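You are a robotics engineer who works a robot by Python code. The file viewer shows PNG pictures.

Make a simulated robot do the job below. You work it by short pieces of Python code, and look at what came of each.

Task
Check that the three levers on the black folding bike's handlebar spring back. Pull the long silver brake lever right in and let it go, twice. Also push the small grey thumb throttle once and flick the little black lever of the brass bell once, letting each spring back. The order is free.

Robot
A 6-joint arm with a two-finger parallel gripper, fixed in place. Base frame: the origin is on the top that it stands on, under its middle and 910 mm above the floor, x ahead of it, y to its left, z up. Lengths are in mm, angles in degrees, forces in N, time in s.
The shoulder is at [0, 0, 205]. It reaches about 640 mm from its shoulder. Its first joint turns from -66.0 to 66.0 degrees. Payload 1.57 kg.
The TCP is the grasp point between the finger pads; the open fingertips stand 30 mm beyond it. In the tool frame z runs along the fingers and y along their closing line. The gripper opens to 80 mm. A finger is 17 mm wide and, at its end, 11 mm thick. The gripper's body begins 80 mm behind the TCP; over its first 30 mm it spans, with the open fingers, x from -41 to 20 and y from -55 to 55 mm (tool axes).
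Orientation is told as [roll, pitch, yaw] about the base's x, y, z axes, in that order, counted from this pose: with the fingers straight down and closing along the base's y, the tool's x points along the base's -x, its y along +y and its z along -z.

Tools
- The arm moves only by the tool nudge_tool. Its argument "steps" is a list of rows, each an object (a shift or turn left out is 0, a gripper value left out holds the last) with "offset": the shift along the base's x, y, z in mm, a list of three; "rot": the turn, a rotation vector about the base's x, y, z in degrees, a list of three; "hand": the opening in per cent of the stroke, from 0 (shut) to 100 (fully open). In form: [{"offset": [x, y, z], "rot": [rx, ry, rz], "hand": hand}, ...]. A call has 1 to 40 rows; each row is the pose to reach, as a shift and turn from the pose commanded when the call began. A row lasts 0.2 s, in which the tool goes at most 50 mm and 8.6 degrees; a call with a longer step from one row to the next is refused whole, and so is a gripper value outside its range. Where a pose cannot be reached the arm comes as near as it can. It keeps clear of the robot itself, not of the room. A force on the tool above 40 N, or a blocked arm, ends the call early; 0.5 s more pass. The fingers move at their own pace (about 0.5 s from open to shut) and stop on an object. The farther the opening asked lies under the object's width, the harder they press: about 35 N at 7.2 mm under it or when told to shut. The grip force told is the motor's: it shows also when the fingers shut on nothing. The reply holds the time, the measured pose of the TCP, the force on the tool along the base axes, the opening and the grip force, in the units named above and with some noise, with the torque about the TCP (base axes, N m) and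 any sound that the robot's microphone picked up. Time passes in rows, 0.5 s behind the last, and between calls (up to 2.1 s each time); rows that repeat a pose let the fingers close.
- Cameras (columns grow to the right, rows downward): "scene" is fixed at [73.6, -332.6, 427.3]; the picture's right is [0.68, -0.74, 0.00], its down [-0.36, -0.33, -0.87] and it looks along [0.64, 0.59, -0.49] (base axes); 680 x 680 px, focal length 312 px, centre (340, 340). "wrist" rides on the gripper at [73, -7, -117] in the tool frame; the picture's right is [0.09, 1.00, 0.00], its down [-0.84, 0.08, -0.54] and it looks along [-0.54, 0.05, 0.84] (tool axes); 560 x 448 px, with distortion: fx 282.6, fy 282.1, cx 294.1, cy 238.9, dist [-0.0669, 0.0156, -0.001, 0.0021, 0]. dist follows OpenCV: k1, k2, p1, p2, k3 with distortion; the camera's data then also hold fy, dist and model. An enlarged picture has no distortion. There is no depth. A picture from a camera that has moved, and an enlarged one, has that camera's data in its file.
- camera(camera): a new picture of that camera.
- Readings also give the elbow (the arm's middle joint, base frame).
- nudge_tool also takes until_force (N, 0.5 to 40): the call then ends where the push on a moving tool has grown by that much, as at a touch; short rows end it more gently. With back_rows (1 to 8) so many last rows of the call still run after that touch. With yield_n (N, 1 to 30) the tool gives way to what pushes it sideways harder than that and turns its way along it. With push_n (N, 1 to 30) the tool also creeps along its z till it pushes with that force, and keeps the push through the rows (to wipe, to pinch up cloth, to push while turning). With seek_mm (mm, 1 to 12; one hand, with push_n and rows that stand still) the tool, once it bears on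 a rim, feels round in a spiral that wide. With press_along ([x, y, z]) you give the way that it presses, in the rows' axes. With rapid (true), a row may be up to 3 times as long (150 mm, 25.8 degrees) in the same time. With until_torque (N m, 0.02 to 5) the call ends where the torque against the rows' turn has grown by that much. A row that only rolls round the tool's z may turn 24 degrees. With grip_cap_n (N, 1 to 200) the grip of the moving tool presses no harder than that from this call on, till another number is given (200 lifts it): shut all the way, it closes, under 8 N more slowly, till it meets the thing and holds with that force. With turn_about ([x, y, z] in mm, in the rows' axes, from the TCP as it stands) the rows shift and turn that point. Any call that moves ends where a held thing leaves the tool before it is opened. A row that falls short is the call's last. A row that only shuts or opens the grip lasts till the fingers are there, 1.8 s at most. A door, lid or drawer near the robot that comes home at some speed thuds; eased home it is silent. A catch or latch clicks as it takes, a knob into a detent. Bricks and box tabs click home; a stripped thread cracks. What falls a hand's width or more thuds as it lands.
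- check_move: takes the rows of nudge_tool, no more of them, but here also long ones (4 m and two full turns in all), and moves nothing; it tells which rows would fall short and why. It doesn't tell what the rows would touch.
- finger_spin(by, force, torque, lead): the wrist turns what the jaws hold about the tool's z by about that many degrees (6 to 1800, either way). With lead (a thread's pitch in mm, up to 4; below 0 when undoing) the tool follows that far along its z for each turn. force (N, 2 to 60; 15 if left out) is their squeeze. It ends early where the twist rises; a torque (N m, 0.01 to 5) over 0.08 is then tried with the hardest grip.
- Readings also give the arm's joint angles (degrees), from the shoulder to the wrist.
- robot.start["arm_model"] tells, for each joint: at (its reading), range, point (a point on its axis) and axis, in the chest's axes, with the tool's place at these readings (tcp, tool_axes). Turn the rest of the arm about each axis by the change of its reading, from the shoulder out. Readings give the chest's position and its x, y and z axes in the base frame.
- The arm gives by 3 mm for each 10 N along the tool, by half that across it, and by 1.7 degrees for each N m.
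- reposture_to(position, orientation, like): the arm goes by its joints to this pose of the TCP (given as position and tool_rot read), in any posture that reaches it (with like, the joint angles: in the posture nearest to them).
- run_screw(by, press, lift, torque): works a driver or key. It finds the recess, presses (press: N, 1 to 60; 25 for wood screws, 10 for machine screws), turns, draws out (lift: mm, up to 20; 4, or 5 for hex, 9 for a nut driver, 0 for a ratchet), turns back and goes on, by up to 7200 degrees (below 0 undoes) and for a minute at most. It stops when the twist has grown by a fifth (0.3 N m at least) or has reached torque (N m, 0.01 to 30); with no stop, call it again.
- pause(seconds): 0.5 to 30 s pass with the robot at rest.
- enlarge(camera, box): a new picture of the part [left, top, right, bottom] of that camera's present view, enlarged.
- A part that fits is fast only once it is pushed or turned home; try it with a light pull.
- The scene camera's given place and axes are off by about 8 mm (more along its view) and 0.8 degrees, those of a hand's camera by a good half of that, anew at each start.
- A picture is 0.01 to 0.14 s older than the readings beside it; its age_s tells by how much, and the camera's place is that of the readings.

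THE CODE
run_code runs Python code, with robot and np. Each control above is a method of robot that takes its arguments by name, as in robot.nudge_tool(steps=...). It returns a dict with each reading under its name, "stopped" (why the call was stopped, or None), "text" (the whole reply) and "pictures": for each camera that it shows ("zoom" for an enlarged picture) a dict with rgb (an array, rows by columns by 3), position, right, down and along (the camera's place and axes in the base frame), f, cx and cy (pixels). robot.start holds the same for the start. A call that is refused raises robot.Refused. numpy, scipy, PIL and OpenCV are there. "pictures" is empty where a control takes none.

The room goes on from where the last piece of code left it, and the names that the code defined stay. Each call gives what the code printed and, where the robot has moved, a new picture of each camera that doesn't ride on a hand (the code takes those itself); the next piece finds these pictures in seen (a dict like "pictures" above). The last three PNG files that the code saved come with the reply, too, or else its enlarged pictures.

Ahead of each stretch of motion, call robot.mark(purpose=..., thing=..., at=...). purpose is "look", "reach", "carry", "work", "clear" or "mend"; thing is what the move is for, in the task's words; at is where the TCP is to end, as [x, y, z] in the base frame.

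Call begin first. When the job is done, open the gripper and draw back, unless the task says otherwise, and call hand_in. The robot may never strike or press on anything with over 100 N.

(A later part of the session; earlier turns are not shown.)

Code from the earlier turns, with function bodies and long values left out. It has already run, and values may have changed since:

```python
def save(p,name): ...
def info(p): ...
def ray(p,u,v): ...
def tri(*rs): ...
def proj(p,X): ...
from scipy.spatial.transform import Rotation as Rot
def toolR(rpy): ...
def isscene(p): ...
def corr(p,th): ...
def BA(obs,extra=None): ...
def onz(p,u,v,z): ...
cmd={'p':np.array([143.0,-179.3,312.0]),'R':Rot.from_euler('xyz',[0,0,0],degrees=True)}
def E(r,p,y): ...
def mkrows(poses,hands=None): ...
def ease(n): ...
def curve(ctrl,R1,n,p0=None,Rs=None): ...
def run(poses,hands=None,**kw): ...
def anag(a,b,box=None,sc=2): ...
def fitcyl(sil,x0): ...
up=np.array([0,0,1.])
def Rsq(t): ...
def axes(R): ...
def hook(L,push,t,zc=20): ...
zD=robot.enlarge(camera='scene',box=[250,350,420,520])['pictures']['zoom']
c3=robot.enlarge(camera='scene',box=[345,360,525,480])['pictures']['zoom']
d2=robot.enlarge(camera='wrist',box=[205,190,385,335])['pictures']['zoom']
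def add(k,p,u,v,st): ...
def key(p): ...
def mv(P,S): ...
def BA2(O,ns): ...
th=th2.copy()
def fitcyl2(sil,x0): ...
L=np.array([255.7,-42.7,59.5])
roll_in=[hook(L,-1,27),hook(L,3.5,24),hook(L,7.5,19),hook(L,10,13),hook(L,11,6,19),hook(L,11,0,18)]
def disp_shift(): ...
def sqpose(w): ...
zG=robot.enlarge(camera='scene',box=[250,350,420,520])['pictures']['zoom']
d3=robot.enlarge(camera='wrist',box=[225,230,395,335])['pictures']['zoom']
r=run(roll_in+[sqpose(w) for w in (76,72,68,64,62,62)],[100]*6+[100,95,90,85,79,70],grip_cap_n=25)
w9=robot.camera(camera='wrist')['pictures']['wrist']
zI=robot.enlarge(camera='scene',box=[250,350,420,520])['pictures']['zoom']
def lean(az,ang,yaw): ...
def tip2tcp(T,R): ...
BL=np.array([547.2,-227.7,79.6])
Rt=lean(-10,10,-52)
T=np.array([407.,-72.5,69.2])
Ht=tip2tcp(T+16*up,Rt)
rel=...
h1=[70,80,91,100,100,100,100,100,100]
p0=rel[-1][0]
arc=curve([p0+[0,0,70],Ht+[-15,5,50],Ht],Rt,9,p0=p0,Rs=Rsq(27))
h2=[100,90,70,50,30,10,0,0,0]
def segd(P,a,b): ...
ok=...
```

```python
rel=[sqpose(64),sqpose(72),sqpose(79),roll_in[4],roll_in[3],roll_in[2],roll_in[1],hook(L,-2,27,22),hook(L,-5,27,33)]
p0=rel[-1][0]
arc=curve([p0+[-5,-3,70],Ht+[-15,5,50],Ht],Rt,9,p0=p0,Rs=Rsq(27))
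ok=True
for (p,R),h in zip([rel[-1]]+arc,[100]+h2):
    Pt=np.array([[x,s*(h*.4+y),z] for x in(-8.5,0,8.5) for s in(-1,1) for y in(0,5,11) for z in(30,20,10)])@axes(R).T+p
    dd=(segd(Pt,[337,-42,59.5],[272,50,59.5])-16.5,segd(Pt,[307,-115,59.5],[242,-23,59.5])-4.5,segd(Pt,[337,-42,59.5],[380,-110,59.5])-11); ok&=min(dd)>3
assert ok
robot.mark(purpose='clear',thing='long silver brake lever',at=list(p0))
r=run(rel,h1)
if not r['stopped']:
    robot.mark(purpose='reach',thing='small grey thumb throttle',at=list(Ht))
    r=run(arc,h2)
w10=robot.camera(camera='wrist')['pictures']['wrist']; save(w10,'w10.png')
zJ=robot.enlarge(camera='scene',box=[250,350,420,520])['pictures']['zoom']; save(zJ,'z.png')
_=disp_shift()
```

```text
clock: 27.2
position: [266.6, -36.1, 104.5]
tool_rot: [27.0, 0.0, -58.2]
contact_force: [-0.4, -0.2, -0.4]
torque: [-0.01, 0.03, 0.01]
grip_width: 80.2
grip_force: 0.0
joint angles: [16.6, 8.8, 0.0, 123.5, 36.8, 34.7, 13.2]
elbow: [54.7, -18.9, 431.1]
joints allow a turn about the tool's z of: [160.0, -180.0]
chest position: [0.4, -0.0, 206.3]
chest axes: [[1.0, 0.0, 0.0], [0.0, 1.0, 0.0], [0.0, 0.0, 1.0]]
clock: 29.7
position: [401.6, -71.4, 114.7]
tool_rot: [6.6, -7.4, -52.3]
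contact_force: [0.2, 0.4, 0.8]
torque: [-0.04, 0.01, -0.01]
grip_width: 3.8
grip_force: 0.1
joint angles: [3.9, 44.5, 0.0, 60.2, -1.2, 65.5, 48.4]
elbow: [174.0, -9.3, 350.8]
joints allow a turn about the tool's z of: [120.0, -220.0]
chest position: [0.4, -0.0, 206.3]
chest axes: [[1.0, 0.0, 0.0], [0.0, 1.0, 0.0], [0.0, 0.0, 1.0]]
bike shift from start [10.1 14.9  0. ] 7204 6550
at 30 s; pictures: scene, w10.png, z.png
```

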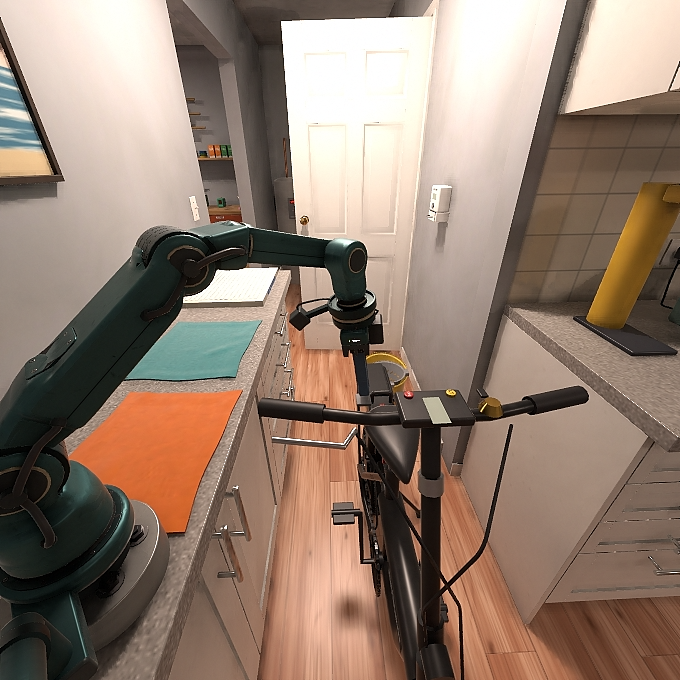

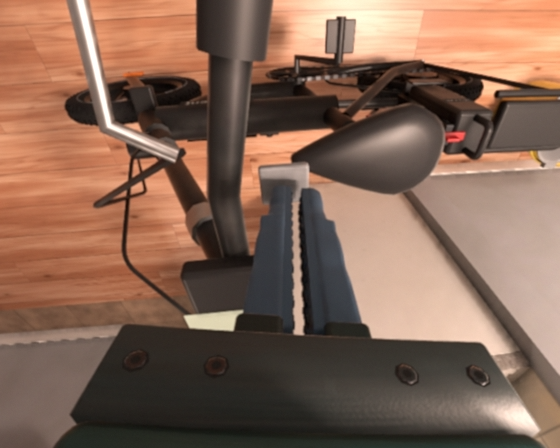

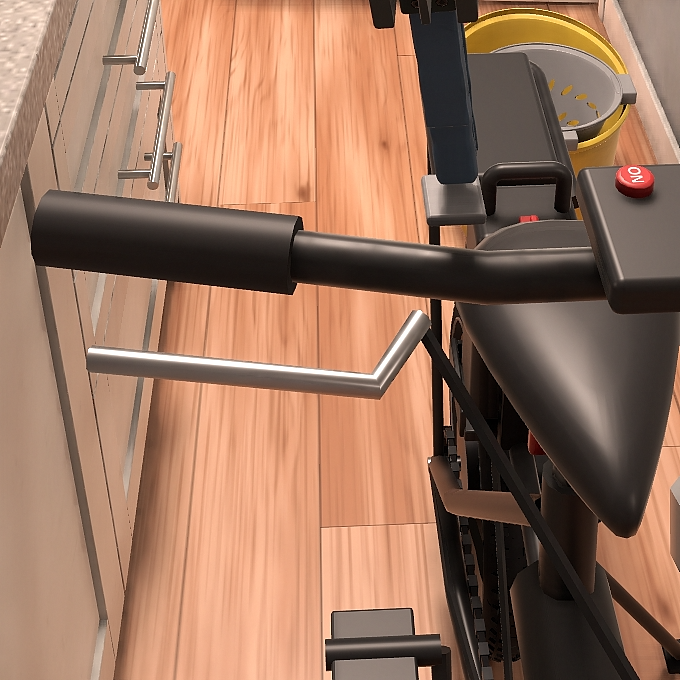

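```python
t0=robot.enlarge(camera='scene',box=[330,375,400,445])['pictures']['zoom']
robot.mark(purpose='work',thing='small grey thumb throttle',at=list(Ht-34*up))
ds=[5,10,14]+list(np.arange(16.5,44,2.0))
r=run([(Ht-d*up,Rt) for d in ds],until_force=7)
print('down',Ht[2]-r['position'][2])
w11=robot.camera(camera='wrist')['pictures']['wrist']
t2=robot.enlarge(camera='wrist',box=[180,130,380,290])['pictures']['zoom']; save(t2,'t2.png')
t1=robot.enlarge(camera='scene',box=[330,375,400,445])['pictures']['zoom']; save(t1,'t1.png')
_=disp_shift()
```

```text
clock: 32.2
position: [400.0, -71.1, 93.1]
tool_rot: [6.5, -7.4, -52.2]
contact_force: [0.0, -0.2, 3.7]
torque: [-0.01, 0.02, -0.01]
grip_width: 0.1
grip_force: 20.3
joint angles: [3.8, 45.6, 0.0, 64.4, -1.4, 60.2, 48.6]
elbow: [178.9, -11.9, 349.6]
joints allow a turn about the tool's z of: [120.0, -220.0]
chest position: [0.4, -0.0, 206.3]
chest axes: [[1.0, 0.0, 0.0], [0.0, 1.0, 0.0], [0.0, 0.0, 1.0]]
heard: click
stopped in row 10: the force on the tool changed by as much as was asked; the commanded pose now lies on the row's line, as far along as the tool got
down 21.644232590366244
bike shift from start [10.2 14.9  0. ] 7204 6552
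at 32 s; pictures: scene, t2.png, t1.png
```

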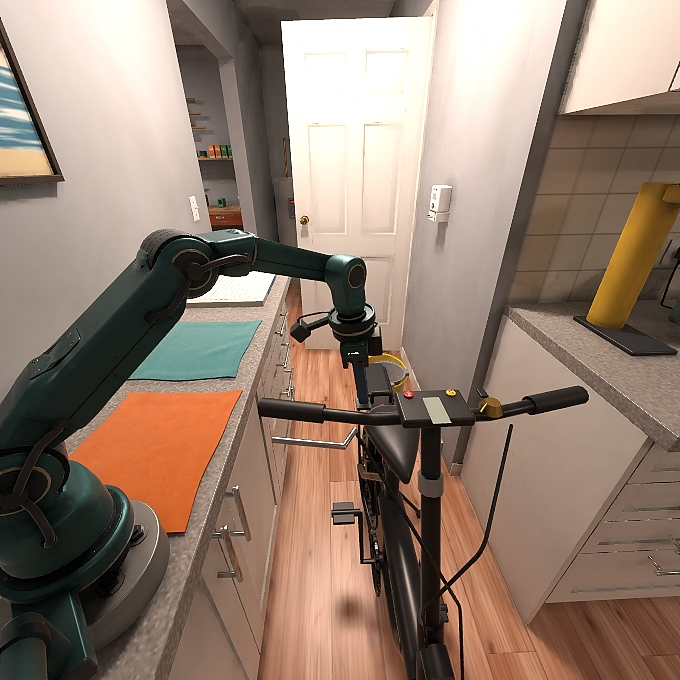

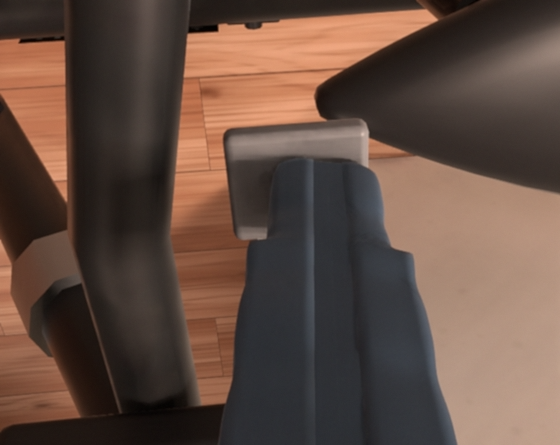

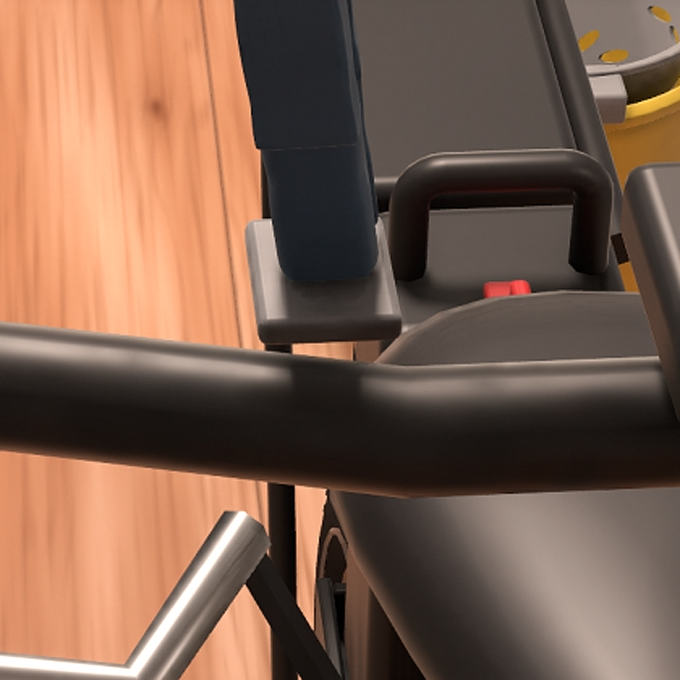

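```python
anag(t0,t1,None,1).save('an.png')
print(proj(corr(t1,th),[383.6,-75.4,69.5]),proj(corr(t1,th),[383.6,-75.4,59.5]))
cmd['p']=np.array([Ht[0],Ht[1],93.1]); cmd['R']=Rt
for yaw in (-80,-95,-112.6):
  for a in (43,46,49):
    R=lean(-22.6,a,yaw); print(yaw,a,robot.check_move(steps=mkrows([(Ht,Rt),(tip2tcp([480,-150,140],lean(-17,32,-75)),lean(-17,32,-75))]+[(tip2tcp(BL+[6,-2,h],R),R) for h in (30,20,8,-4)]))['text'])
```

```text
[256.2 280.5] [255.1 323.2]
-80 43 would fall short: row 3, 4, 5, 6 (row 3: the arm is stretched; short by 32.0 mm and 4.0 degrees; no clear posture reaches the last pose from here; it does with the tool turned by [-8.0, -13.0, -2.0] degrees about the base axes)
-80 46 would fall short: row 3 (row 3: the arm is stretched; short by 9.0 mm and 1.0 degrees; another posture of the arm reaches the last pose)
-80 49 every row is in reach
-95 43 would fall short: row 3, 4, 5, 6 (row 3: the arm is stretched; short by 31.0 mm and 6.0 degrees; no clear posture reaches the last pose from here; it does with the tool turned by [-2.0, -14.0, 3.0] degrees about the base axes)
-95 46 would fall short: row 3 (row 3: the arm is stretched; short by 8.0 mm and 2.0 degrees; another posture of the arm reaches the last pose)
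-95 49 every row is in reach
-112.6 43 would fall short: row 3, 4, 5, 6 (row 3: the arm is stretched; short by 31.0 mm and 11.0 degrees; no clear posture reaches the last pose from here; it does with the tool turned by [-12.0, -28.0, 0.0] degrees about the base axes)
-112.6 46 would fall short: row 3, 4 (row 3: the arm is stretched; short by 9.0 mm and 3.0 degrees; another posture of the arm reaches the last pose)
-112.6 49 every row is in reach
at 32 s; pictures: scene, an.png
```

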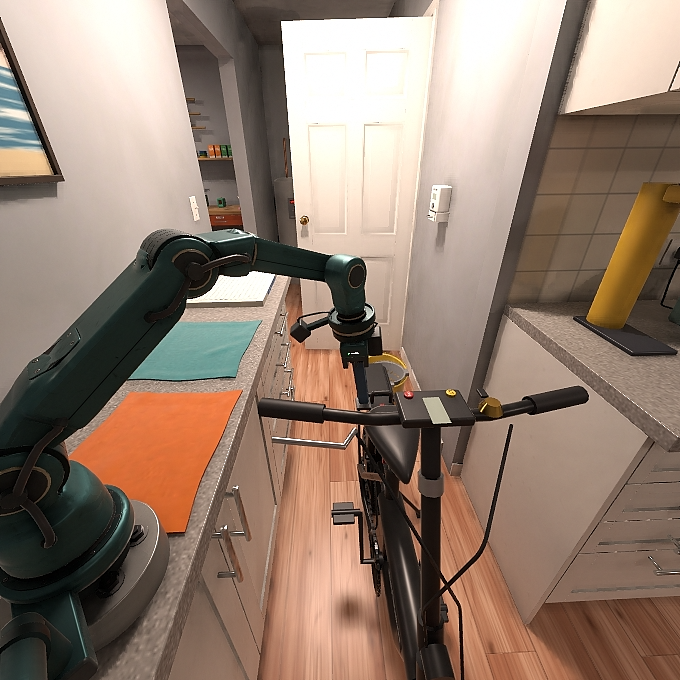

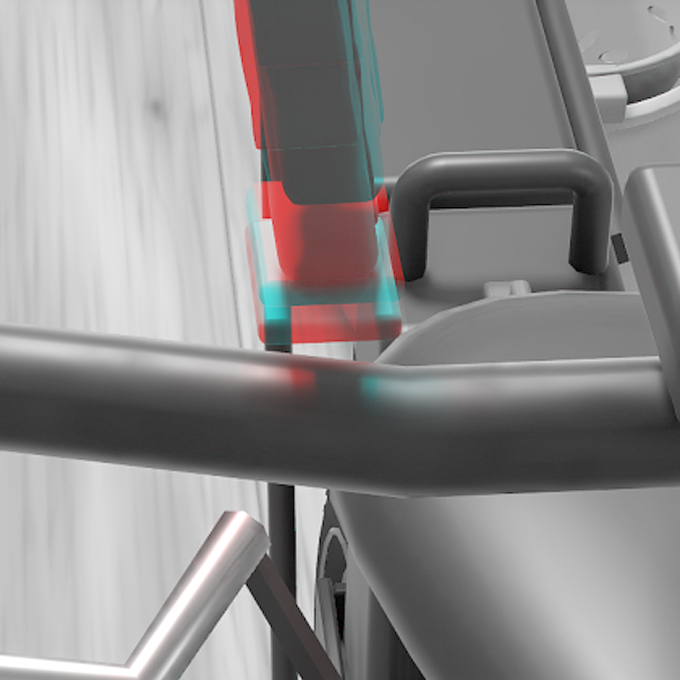

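```python
Rl=lean(-22.6,49,-112.6); Al=axes(Rl); print(Al.T.round(2).tolist())
BLc=np.array([548.2,-226.7,81.])
def bellpose(h,c=None): return ((BLc if c is None else c)+h*up-Al@np.array([0,-10,29]),Rl)
Hb=bellpose(15)[0]
lift=[(Ht-15*up,Rt),(Ht-2*up,Rt)]
arc=curve([Ht+[5,0,75],Hb+[-45,45,45],Hb],Rl,13,p0=lift[-1][0],Rs=Rt)
fing=np.array([[x,s*t,z] for x in(-8.5,0,8.5) for s in(-1,1) for t,z in [(10,30),(11,25),(11,15),(15,10),(16,0),(17,-10),(18,-20),(19,-40),(20,-60)]]+[[x,y,-75] for x in(-41,20) for y in(-45,45)])
def clr(p,R):
    Pt=fing@axes(R).T+p
    e=np.array([.7071,-.7071,0]); b=np.array([.7071,.7071,0]); q=Pt-[450.5,-182,79]
    dd=np.maximum(np.abs(np.c_[q@e,q@b,q[:,2]])-[57,35,11],0)
    return np.round([np.linalg.norm(dd,axis=1).min(),np.linalg.norm(Pt-[492,-192.7,92],axis=1).min()-9,np.linalg.norm(Pt-[441.3,-141.5,92],axis=1).min()-9,np.linalg.norm(Pt-[526.6,-252.1,70],axis=1).min()-21],1)
for p,R in lift+arc+[bellpose(0),bellpose(-9)]: print(p,clr(p,R))
print(robot.check_move(steps=mkrows(lift+arc+[bellpose(0),bellpose(-10)]))['text'])
```

```text
[[0.38, 0.92, -0.0], [0.61, -0.25, 0.75], [0.7, -0.29, -0.66]]
[401.9 -71.6  99.7] [ 44.  131.3  60.3 185.8]
[401.9 -71.6 112.7] [ 44.  129.9  58.8 186.2]
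[402.8 -72.  121.1] [ 42.9 128.6  57.3 185.9]
[405.3 -74.3 132.1] [ 41.3 125.5  54.8 183.9]
[410.4 -79.7 143.6] [ 39.6 118.9  50.7 178.6]
[418.8 -89.1 153.5] [ 38.6 108.4  44.6 168.5]
[ 430.5 -102.7  160.4] [ 40.4  93.8  38.  153.4]
[ 444.9 -119.9  163.4] [ 42.4  74.7  35.2 133.9]
[ 461.3 -139.2  162.5] [ 42.   53.4  38.5 110.8]
[ 478.2 -159.   158.1] [38.4 34.  49.3 86.4]
[ 494.4 -177.7  151.2] [32.1 24.1 60.4 63.1]
[ 508.7 -193.8  143. ] [24.9 26.7 66.4 43.1]
[ 520.3 -206.5  134.7] [25.8 27.9 56.3 28.2]
[ 528.8 -215.5  127.6] [25.6 28.8 50.8 19.1]
[ 534.1 -220.8  122.6] [26.4 28.7 48.5 15.1]
[ 534.1 -220.8  107.6] [14.4 18.3 37.4  6.4]
[ 534.1 -220.8   98.6] [ 8.2 10.8 32.   3.5]
every row is in reach
at 32 s; pictures: scene
```

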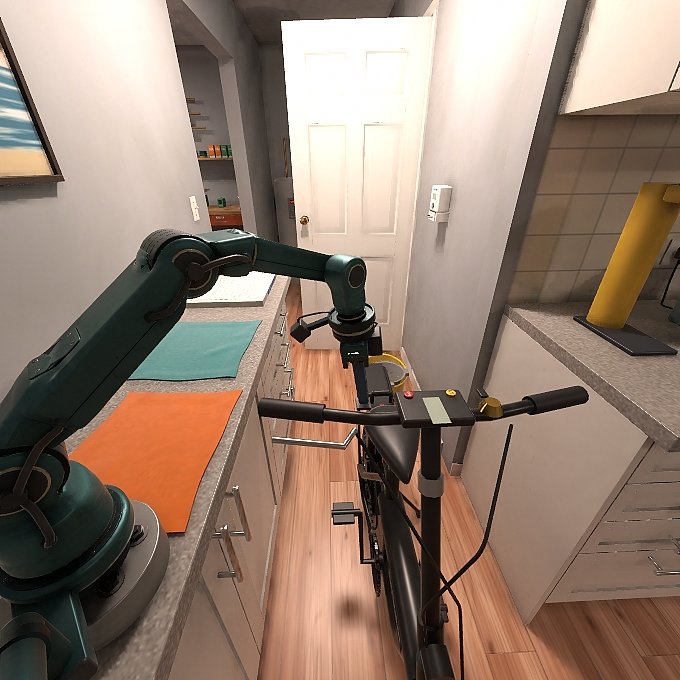

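```python
k0=robot.enlarge(camera='scene',box=[440,355,515,430])['pictures']['zoom']
robot.mark(purpose='reach',thing='little black lever of the brass bell',at=list(Hb))
r=run(lift+arc)
w12=robot.camera(camera='wrist')['pictures']['wrist']; save(w12,'w12.png')
k2=robot.enlarge(camera='wrist',box=[150,130,350,320])['pictures']['zoom']; save(k2,'k2.png')
k1=robot.enlarge(camera='scene',box=[440,355,515,430])['pictures']['zoom']; save(k1,'k1.png')
A=toolR(r['tool_rot']); P=np.array(r['position'])
for nm,Q in [('bl',BL),('LT',[492,-192.7,93.8]),('belltop',[526.6,-252.1,85]),('edge+',P+A@[7,-10,29]),('edge-',P+A@[-7,-10,29])]: print(nm,proj(corr(k2,th),Q),proj(corr(k1,th),Q))
```

```text
clock: 35.7
position: [532.6, -222.3, 121.7]
tool_rot: [49.1, -0.1, -112.6]
contact_force: [0.1, 0.9, 0.4]
torque: [0.0, -0.03, -0.01]
grip_width: 0.1
grip_force: 20.0
joint angles: [16.9, 66.5, 0.0, 35.7, -8.8, 29.1, 101.4]
elbow: [205.1, -65.1, 275.1]
joints allow a turn about the tool's z of: [70.0, -270.0]
chest position: [0.4, -0.0, 206.3]
chest axes: [[1.0, 0.0, 0.0], [0.0, 1.0, 0.0], [0.0, 0.0, 1.0]]
bl [308.6 143.5] [387.7 340.5]
LT [103.5 197.7] [100.7 339.6]
belltop [293.  260.7] [484.2 427.8]
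edge+ [352.7 140.2] [379.1 258.4]
edge- [348.9 190.6] [436.6 299.5]
at 36 s; pictures: scene, w12.png, k2.png, k1.png
```

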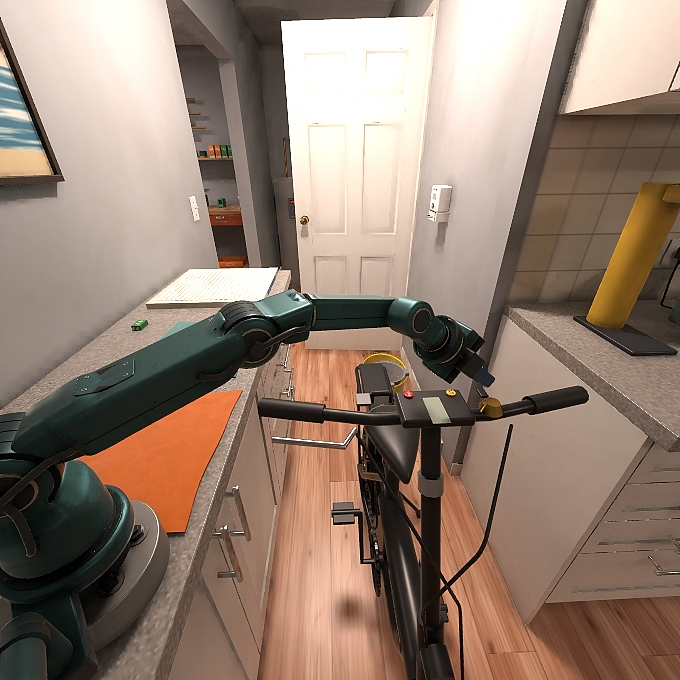

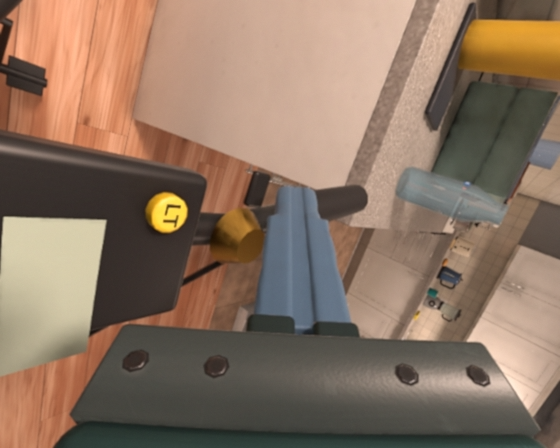

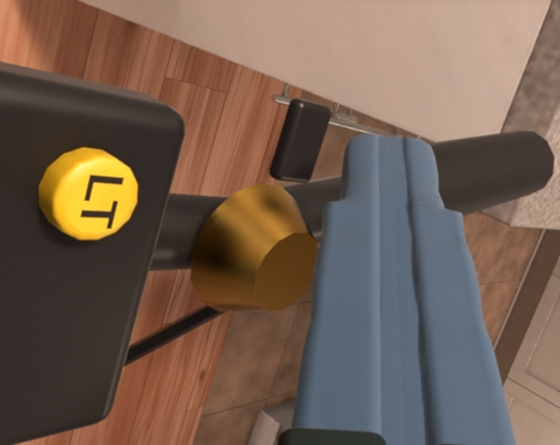

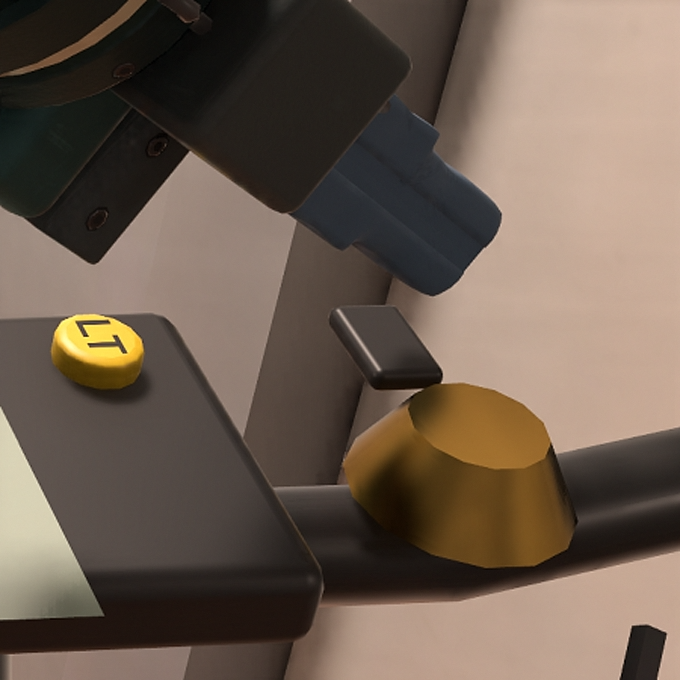

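```python
bl=tri(ray(corr(k2,th),310,140),ray(corr(k1,th),388,340)); lt=tri(ray(corr(k2,th),98,198),ray(corr(k1,th),101,339)); print(bl,lt,P+A@[0,-10,29])
for u,v in [(352,138),(345,155),(342,199),(328,203),(318,265),(293,428),(279,437)]:
    o,d=ray(corr(k2,th),u,v); o=A.T@(o-P); d=A.T@d; print(o+d*(8.5-o[0])/d[0])
for dn in (0,15,24,28): print(dn,'LT in tool',A.T@(lt[0]-P+dn*up),'corner',A.T@(np.array([515.7,-197.5,88])-P+dn*up))
t3=robot.enlarge(camera='scene',box=[330,375,400,445])['pictures']['zoom']; anag(t0,t3,None,1).save('an.png')
```

```text
(array([ 548.3, -227.5,   79. ]), [0.1, 0.1]) (array([ 491.5, -192.5,   93.8]), [0.5, 0.5]) [ 546.8 -228.3   95.2]
[  8.5 -10.2  26.7]
[  8.5 -11.4  16.2]
[  8.5 -11.1  -5.5]
[  8.5 -13.8  -7.7]
[  8.5 -14.  -30. ]
[  8.5 -14.2 -66.1]
[  8.5 -15.7 -67.6]
0 LT in tool [ 11.8 -53.4 -19. ] corner [ 16.5 -41.9   3. ]
15 LT in tool [ 11.7 -42.  -28.9] corner [ 16.4 -30.6  -6.8]
24 LT in tool [ 11.7 -35.2 -34.8] corner [ 16.4 -23.8 -12.7]
28 LT in tool [ 11.7 -32.2 -37.4] corner [ 16.4 -20.7 -15.3]
at 36 s; pictures: an.png
```

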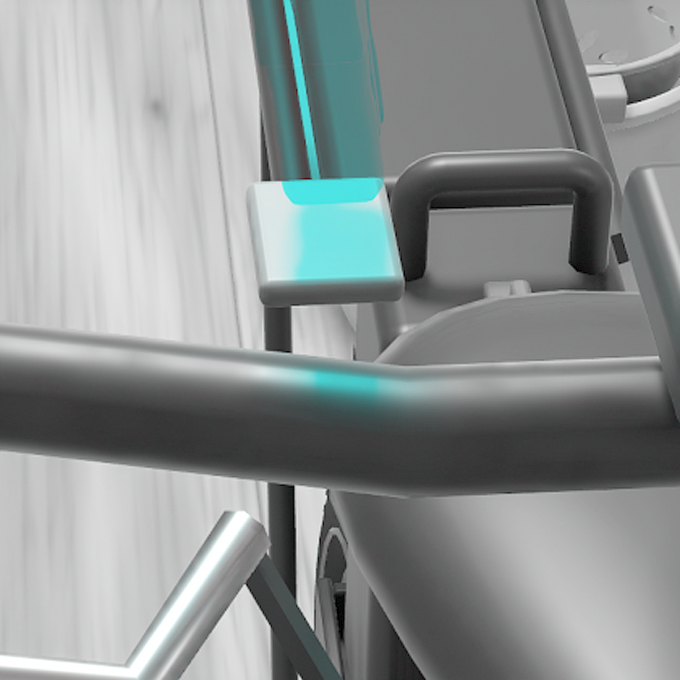

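```python
sx=np.array([1.5,1.2,0])
ds=[5,10,14]+list(np.arange(16,31,2.0))
ps=[(Hb+sx*min(1,d/10)-d*up,Rl) for d in ds]
ps+=[(ps[-1][0]+18*up,Rl),(ps[-1][0]+28*up+[-3,1,0],Rl)]
robot.mark(purpose='work',thing='little black lever of the brass bell',at=list(Hb+sx-24*up))
r=run(ps,until_force=6,back_rows=2)
k3=robot.enlarge(camera='scene',box=[440,355,515,430])['pictures']['zoom']; anag(k0,k3,None,1).save('an.png')
k4=robot.enlarge(camera='wrist',box=[150,130,350,320])['pictures']['zoom']; save(k4,'k2.png')
_=disp_shift()
print({k:v for k,v in r.items() if k not in('text','pictures')})
```

```text
clock: 38.9
position: [532.7, -219.3, 128.6]
tool_rot: [49.1, -0.1, -112.6]
contact_force: [-0.4, -0.5, 0.2]
torque: [0.02, 0.01, 0.04]
grip_width: 0.1
grip_force: 20.3
joint angles: [16.8, 65.5, 0.0, 35.6, -8.7, 30.2, 101.3]
elbow: [207.7, -62.2, 277.9]
joints allow a turn about the tool's z of: [70.0, -270.0]
a touch in row 10; it went on from row 12
chest position: [0.4, -0.0, 206.3]
chest axes: [[1.0, 0.0, 0.0], [0.0, 1.0, 0.0], [0.0, 0.0, 1.0]]
heard: click
bike shift from start [10.5 15.7  0. ] 7204 6342
{'stopped': None, 'clock': 38.9, 'position': [532.7, -219.3, 128.6], 'tool_rot': [49.1, -0.1, -112.6], 'contact_force': [-0.4, -0.5, 0.2], 'torque': [0.02, 0.01, 0.04], 'grip_width': 0.1, 'grip_force': 20.3, 'joint angles': [16.8, 65.5, 0.0, 35.6, -8.7, 30.2, 101.3], 'elbow': [207.7, -62.2, 277.9], "joints allow a turn about the tool's z of": [70.0, -270.0], 'a touch in row 10; it went on from row 12': '', 'chest position': [0.4, -0.0, 206.3], 'chest axes': [[1.0, 0.0, 0.0], [0.0, 1.0, 0.0], [0.0, 0.0, 1.0]], 'heard': 'click'}
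at 39 s; pictures: scene, an.png, k2.png
```

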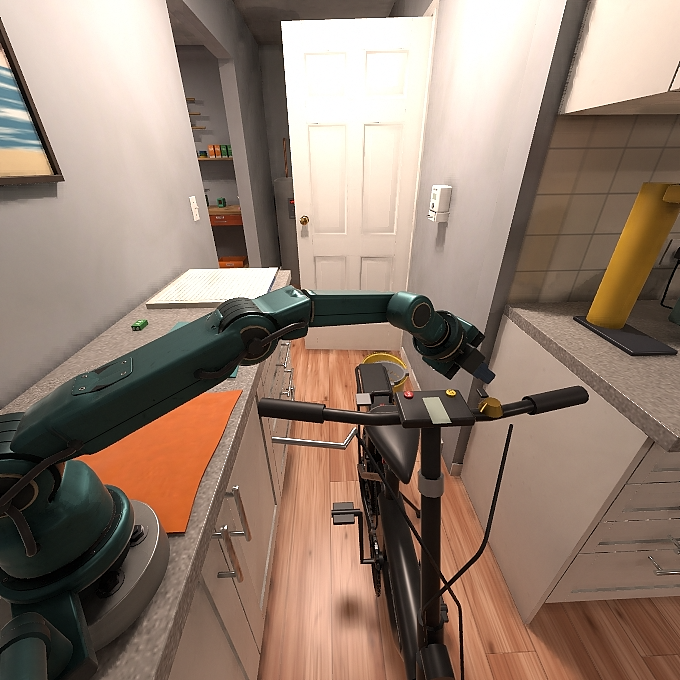

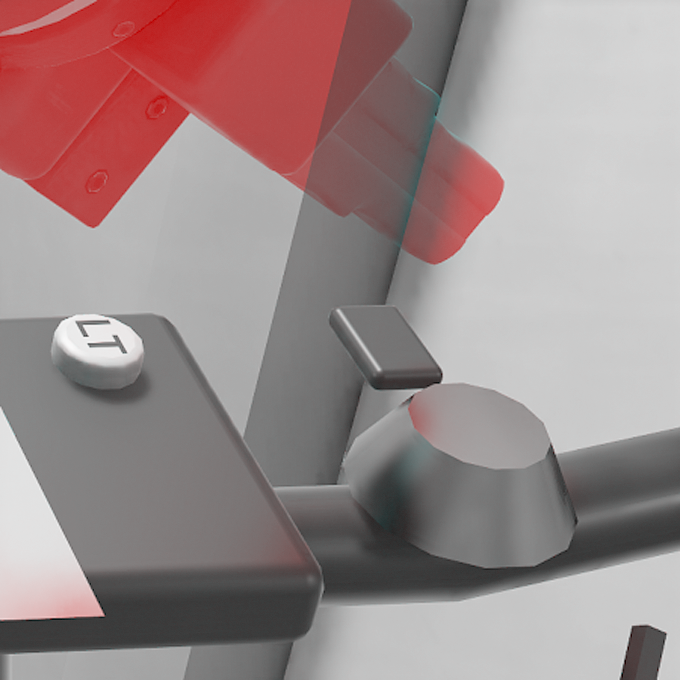

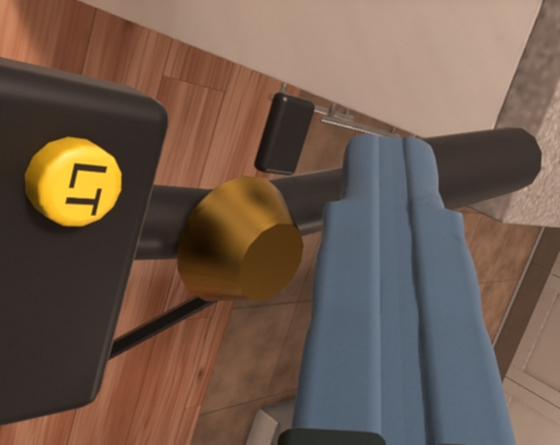

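```python
cmd['p']=np.array(r['position'],float); cmd['R']=Rl
Pe=np.array([350.,-146,235]); Re=lean(-22.6,25,-112.6)
ps=curve([[485,-200,205],Pe],Re,9)
c=robot.check_move(steps=mkrows(ps))['text']; print(c)
assert 'every row' in c
robot.mark(purpose='clear',thing='little black lever of the brass bell',at=list(Pe))
r=run(ps,[0,0,0,20,45,70,100,100,100])
f1=robot.enlarge(camera='scene',box=[250,350,420,520])['pictures']['zoom']; anag(zD,f1,None,1).save('an.png')
_,f2=disp_shift(); save(f2,'f2.png')
save(robot.camera(camera='wrist')['pictures']['wrist'],'w13.png')
```

```text
every row is in reach
clock: 41.1
position: [347.9, -146.9, 236.5]
tool_rot: [25.2, 0.2, -112.3]
contact_force: [-0.8, -0.3, -0.2]
torque: [-0.03, 0.0, -0.03]
grip_width: 80.2
grip_force: 0.0
joint angles: [15.0, 17.2, 0.0, 75.7, -3.4, 62.1, 98.4]
elbow: [83.4, -24.9, 413.9]
joints allow a turn about the tool's z of: [70.0, -270.0]
chest position: [0.4, -0.0, 206.3]
chest axes: [[1.0, 0.0, 0.0], [0.0, 1.0, 0.0], [0.0, 0.0, 1.0]]
bike shift from start [10.1 14.9  0. ] 7204 6550
at 41 s; pictures: scene, an.png, f2.png, w13.png
```

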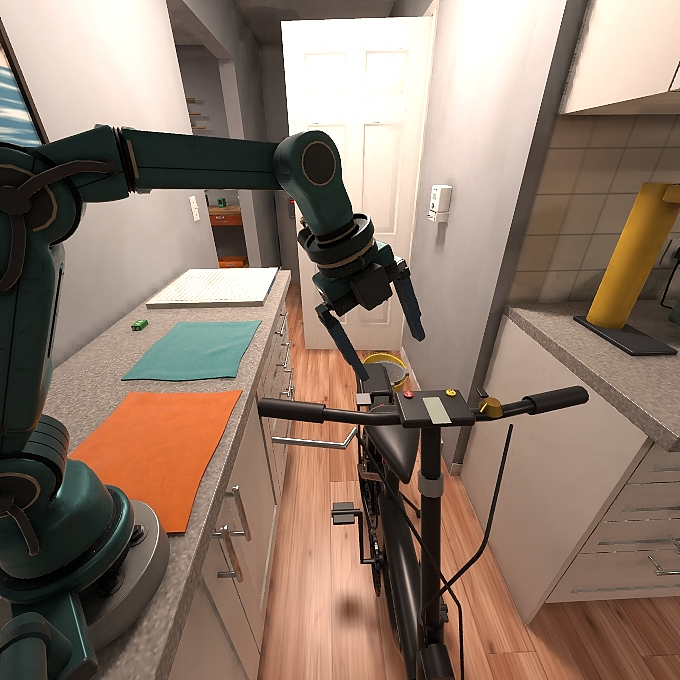

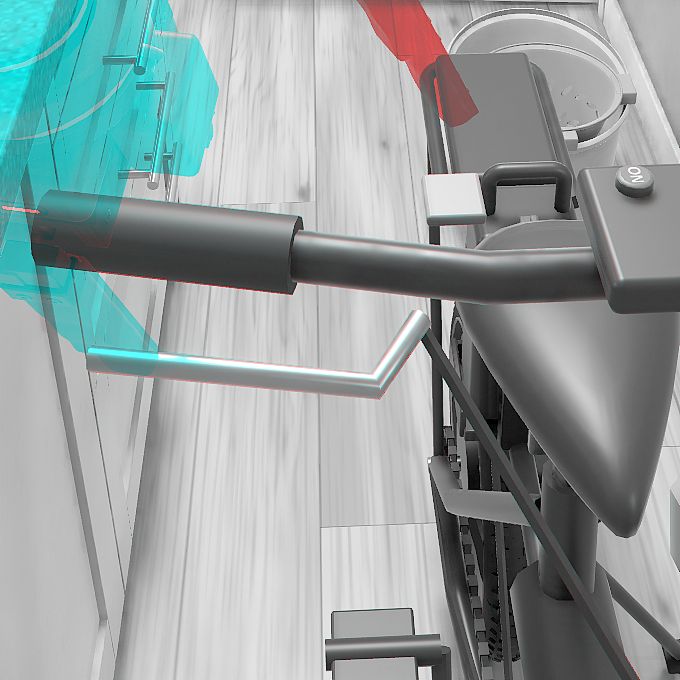

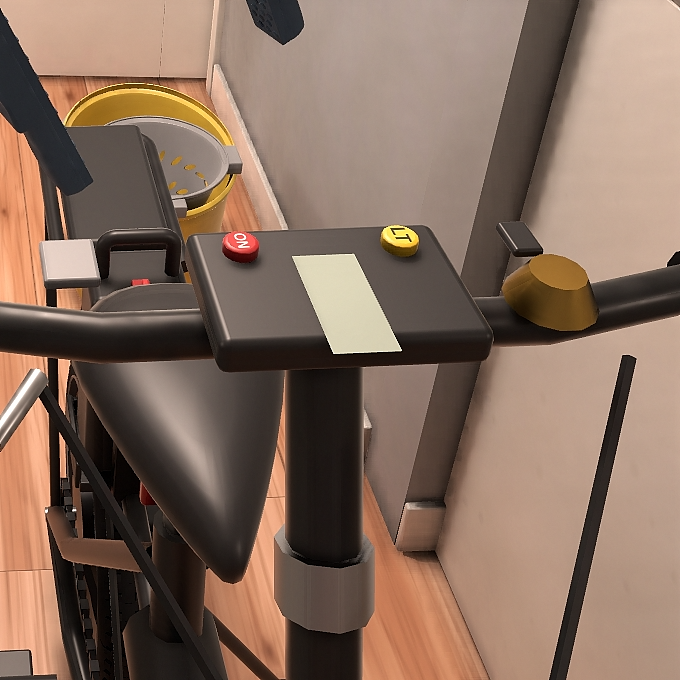

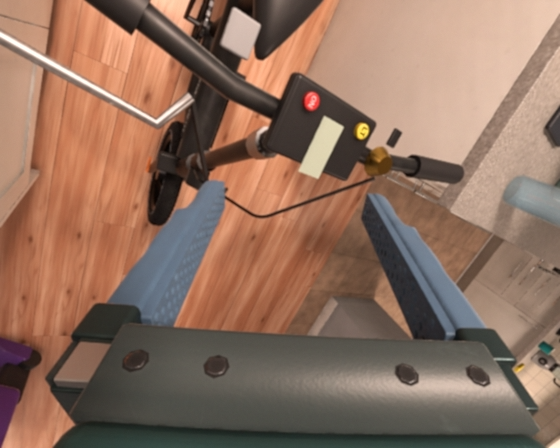

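Request:
hand_in()

```text
Handed in.
```

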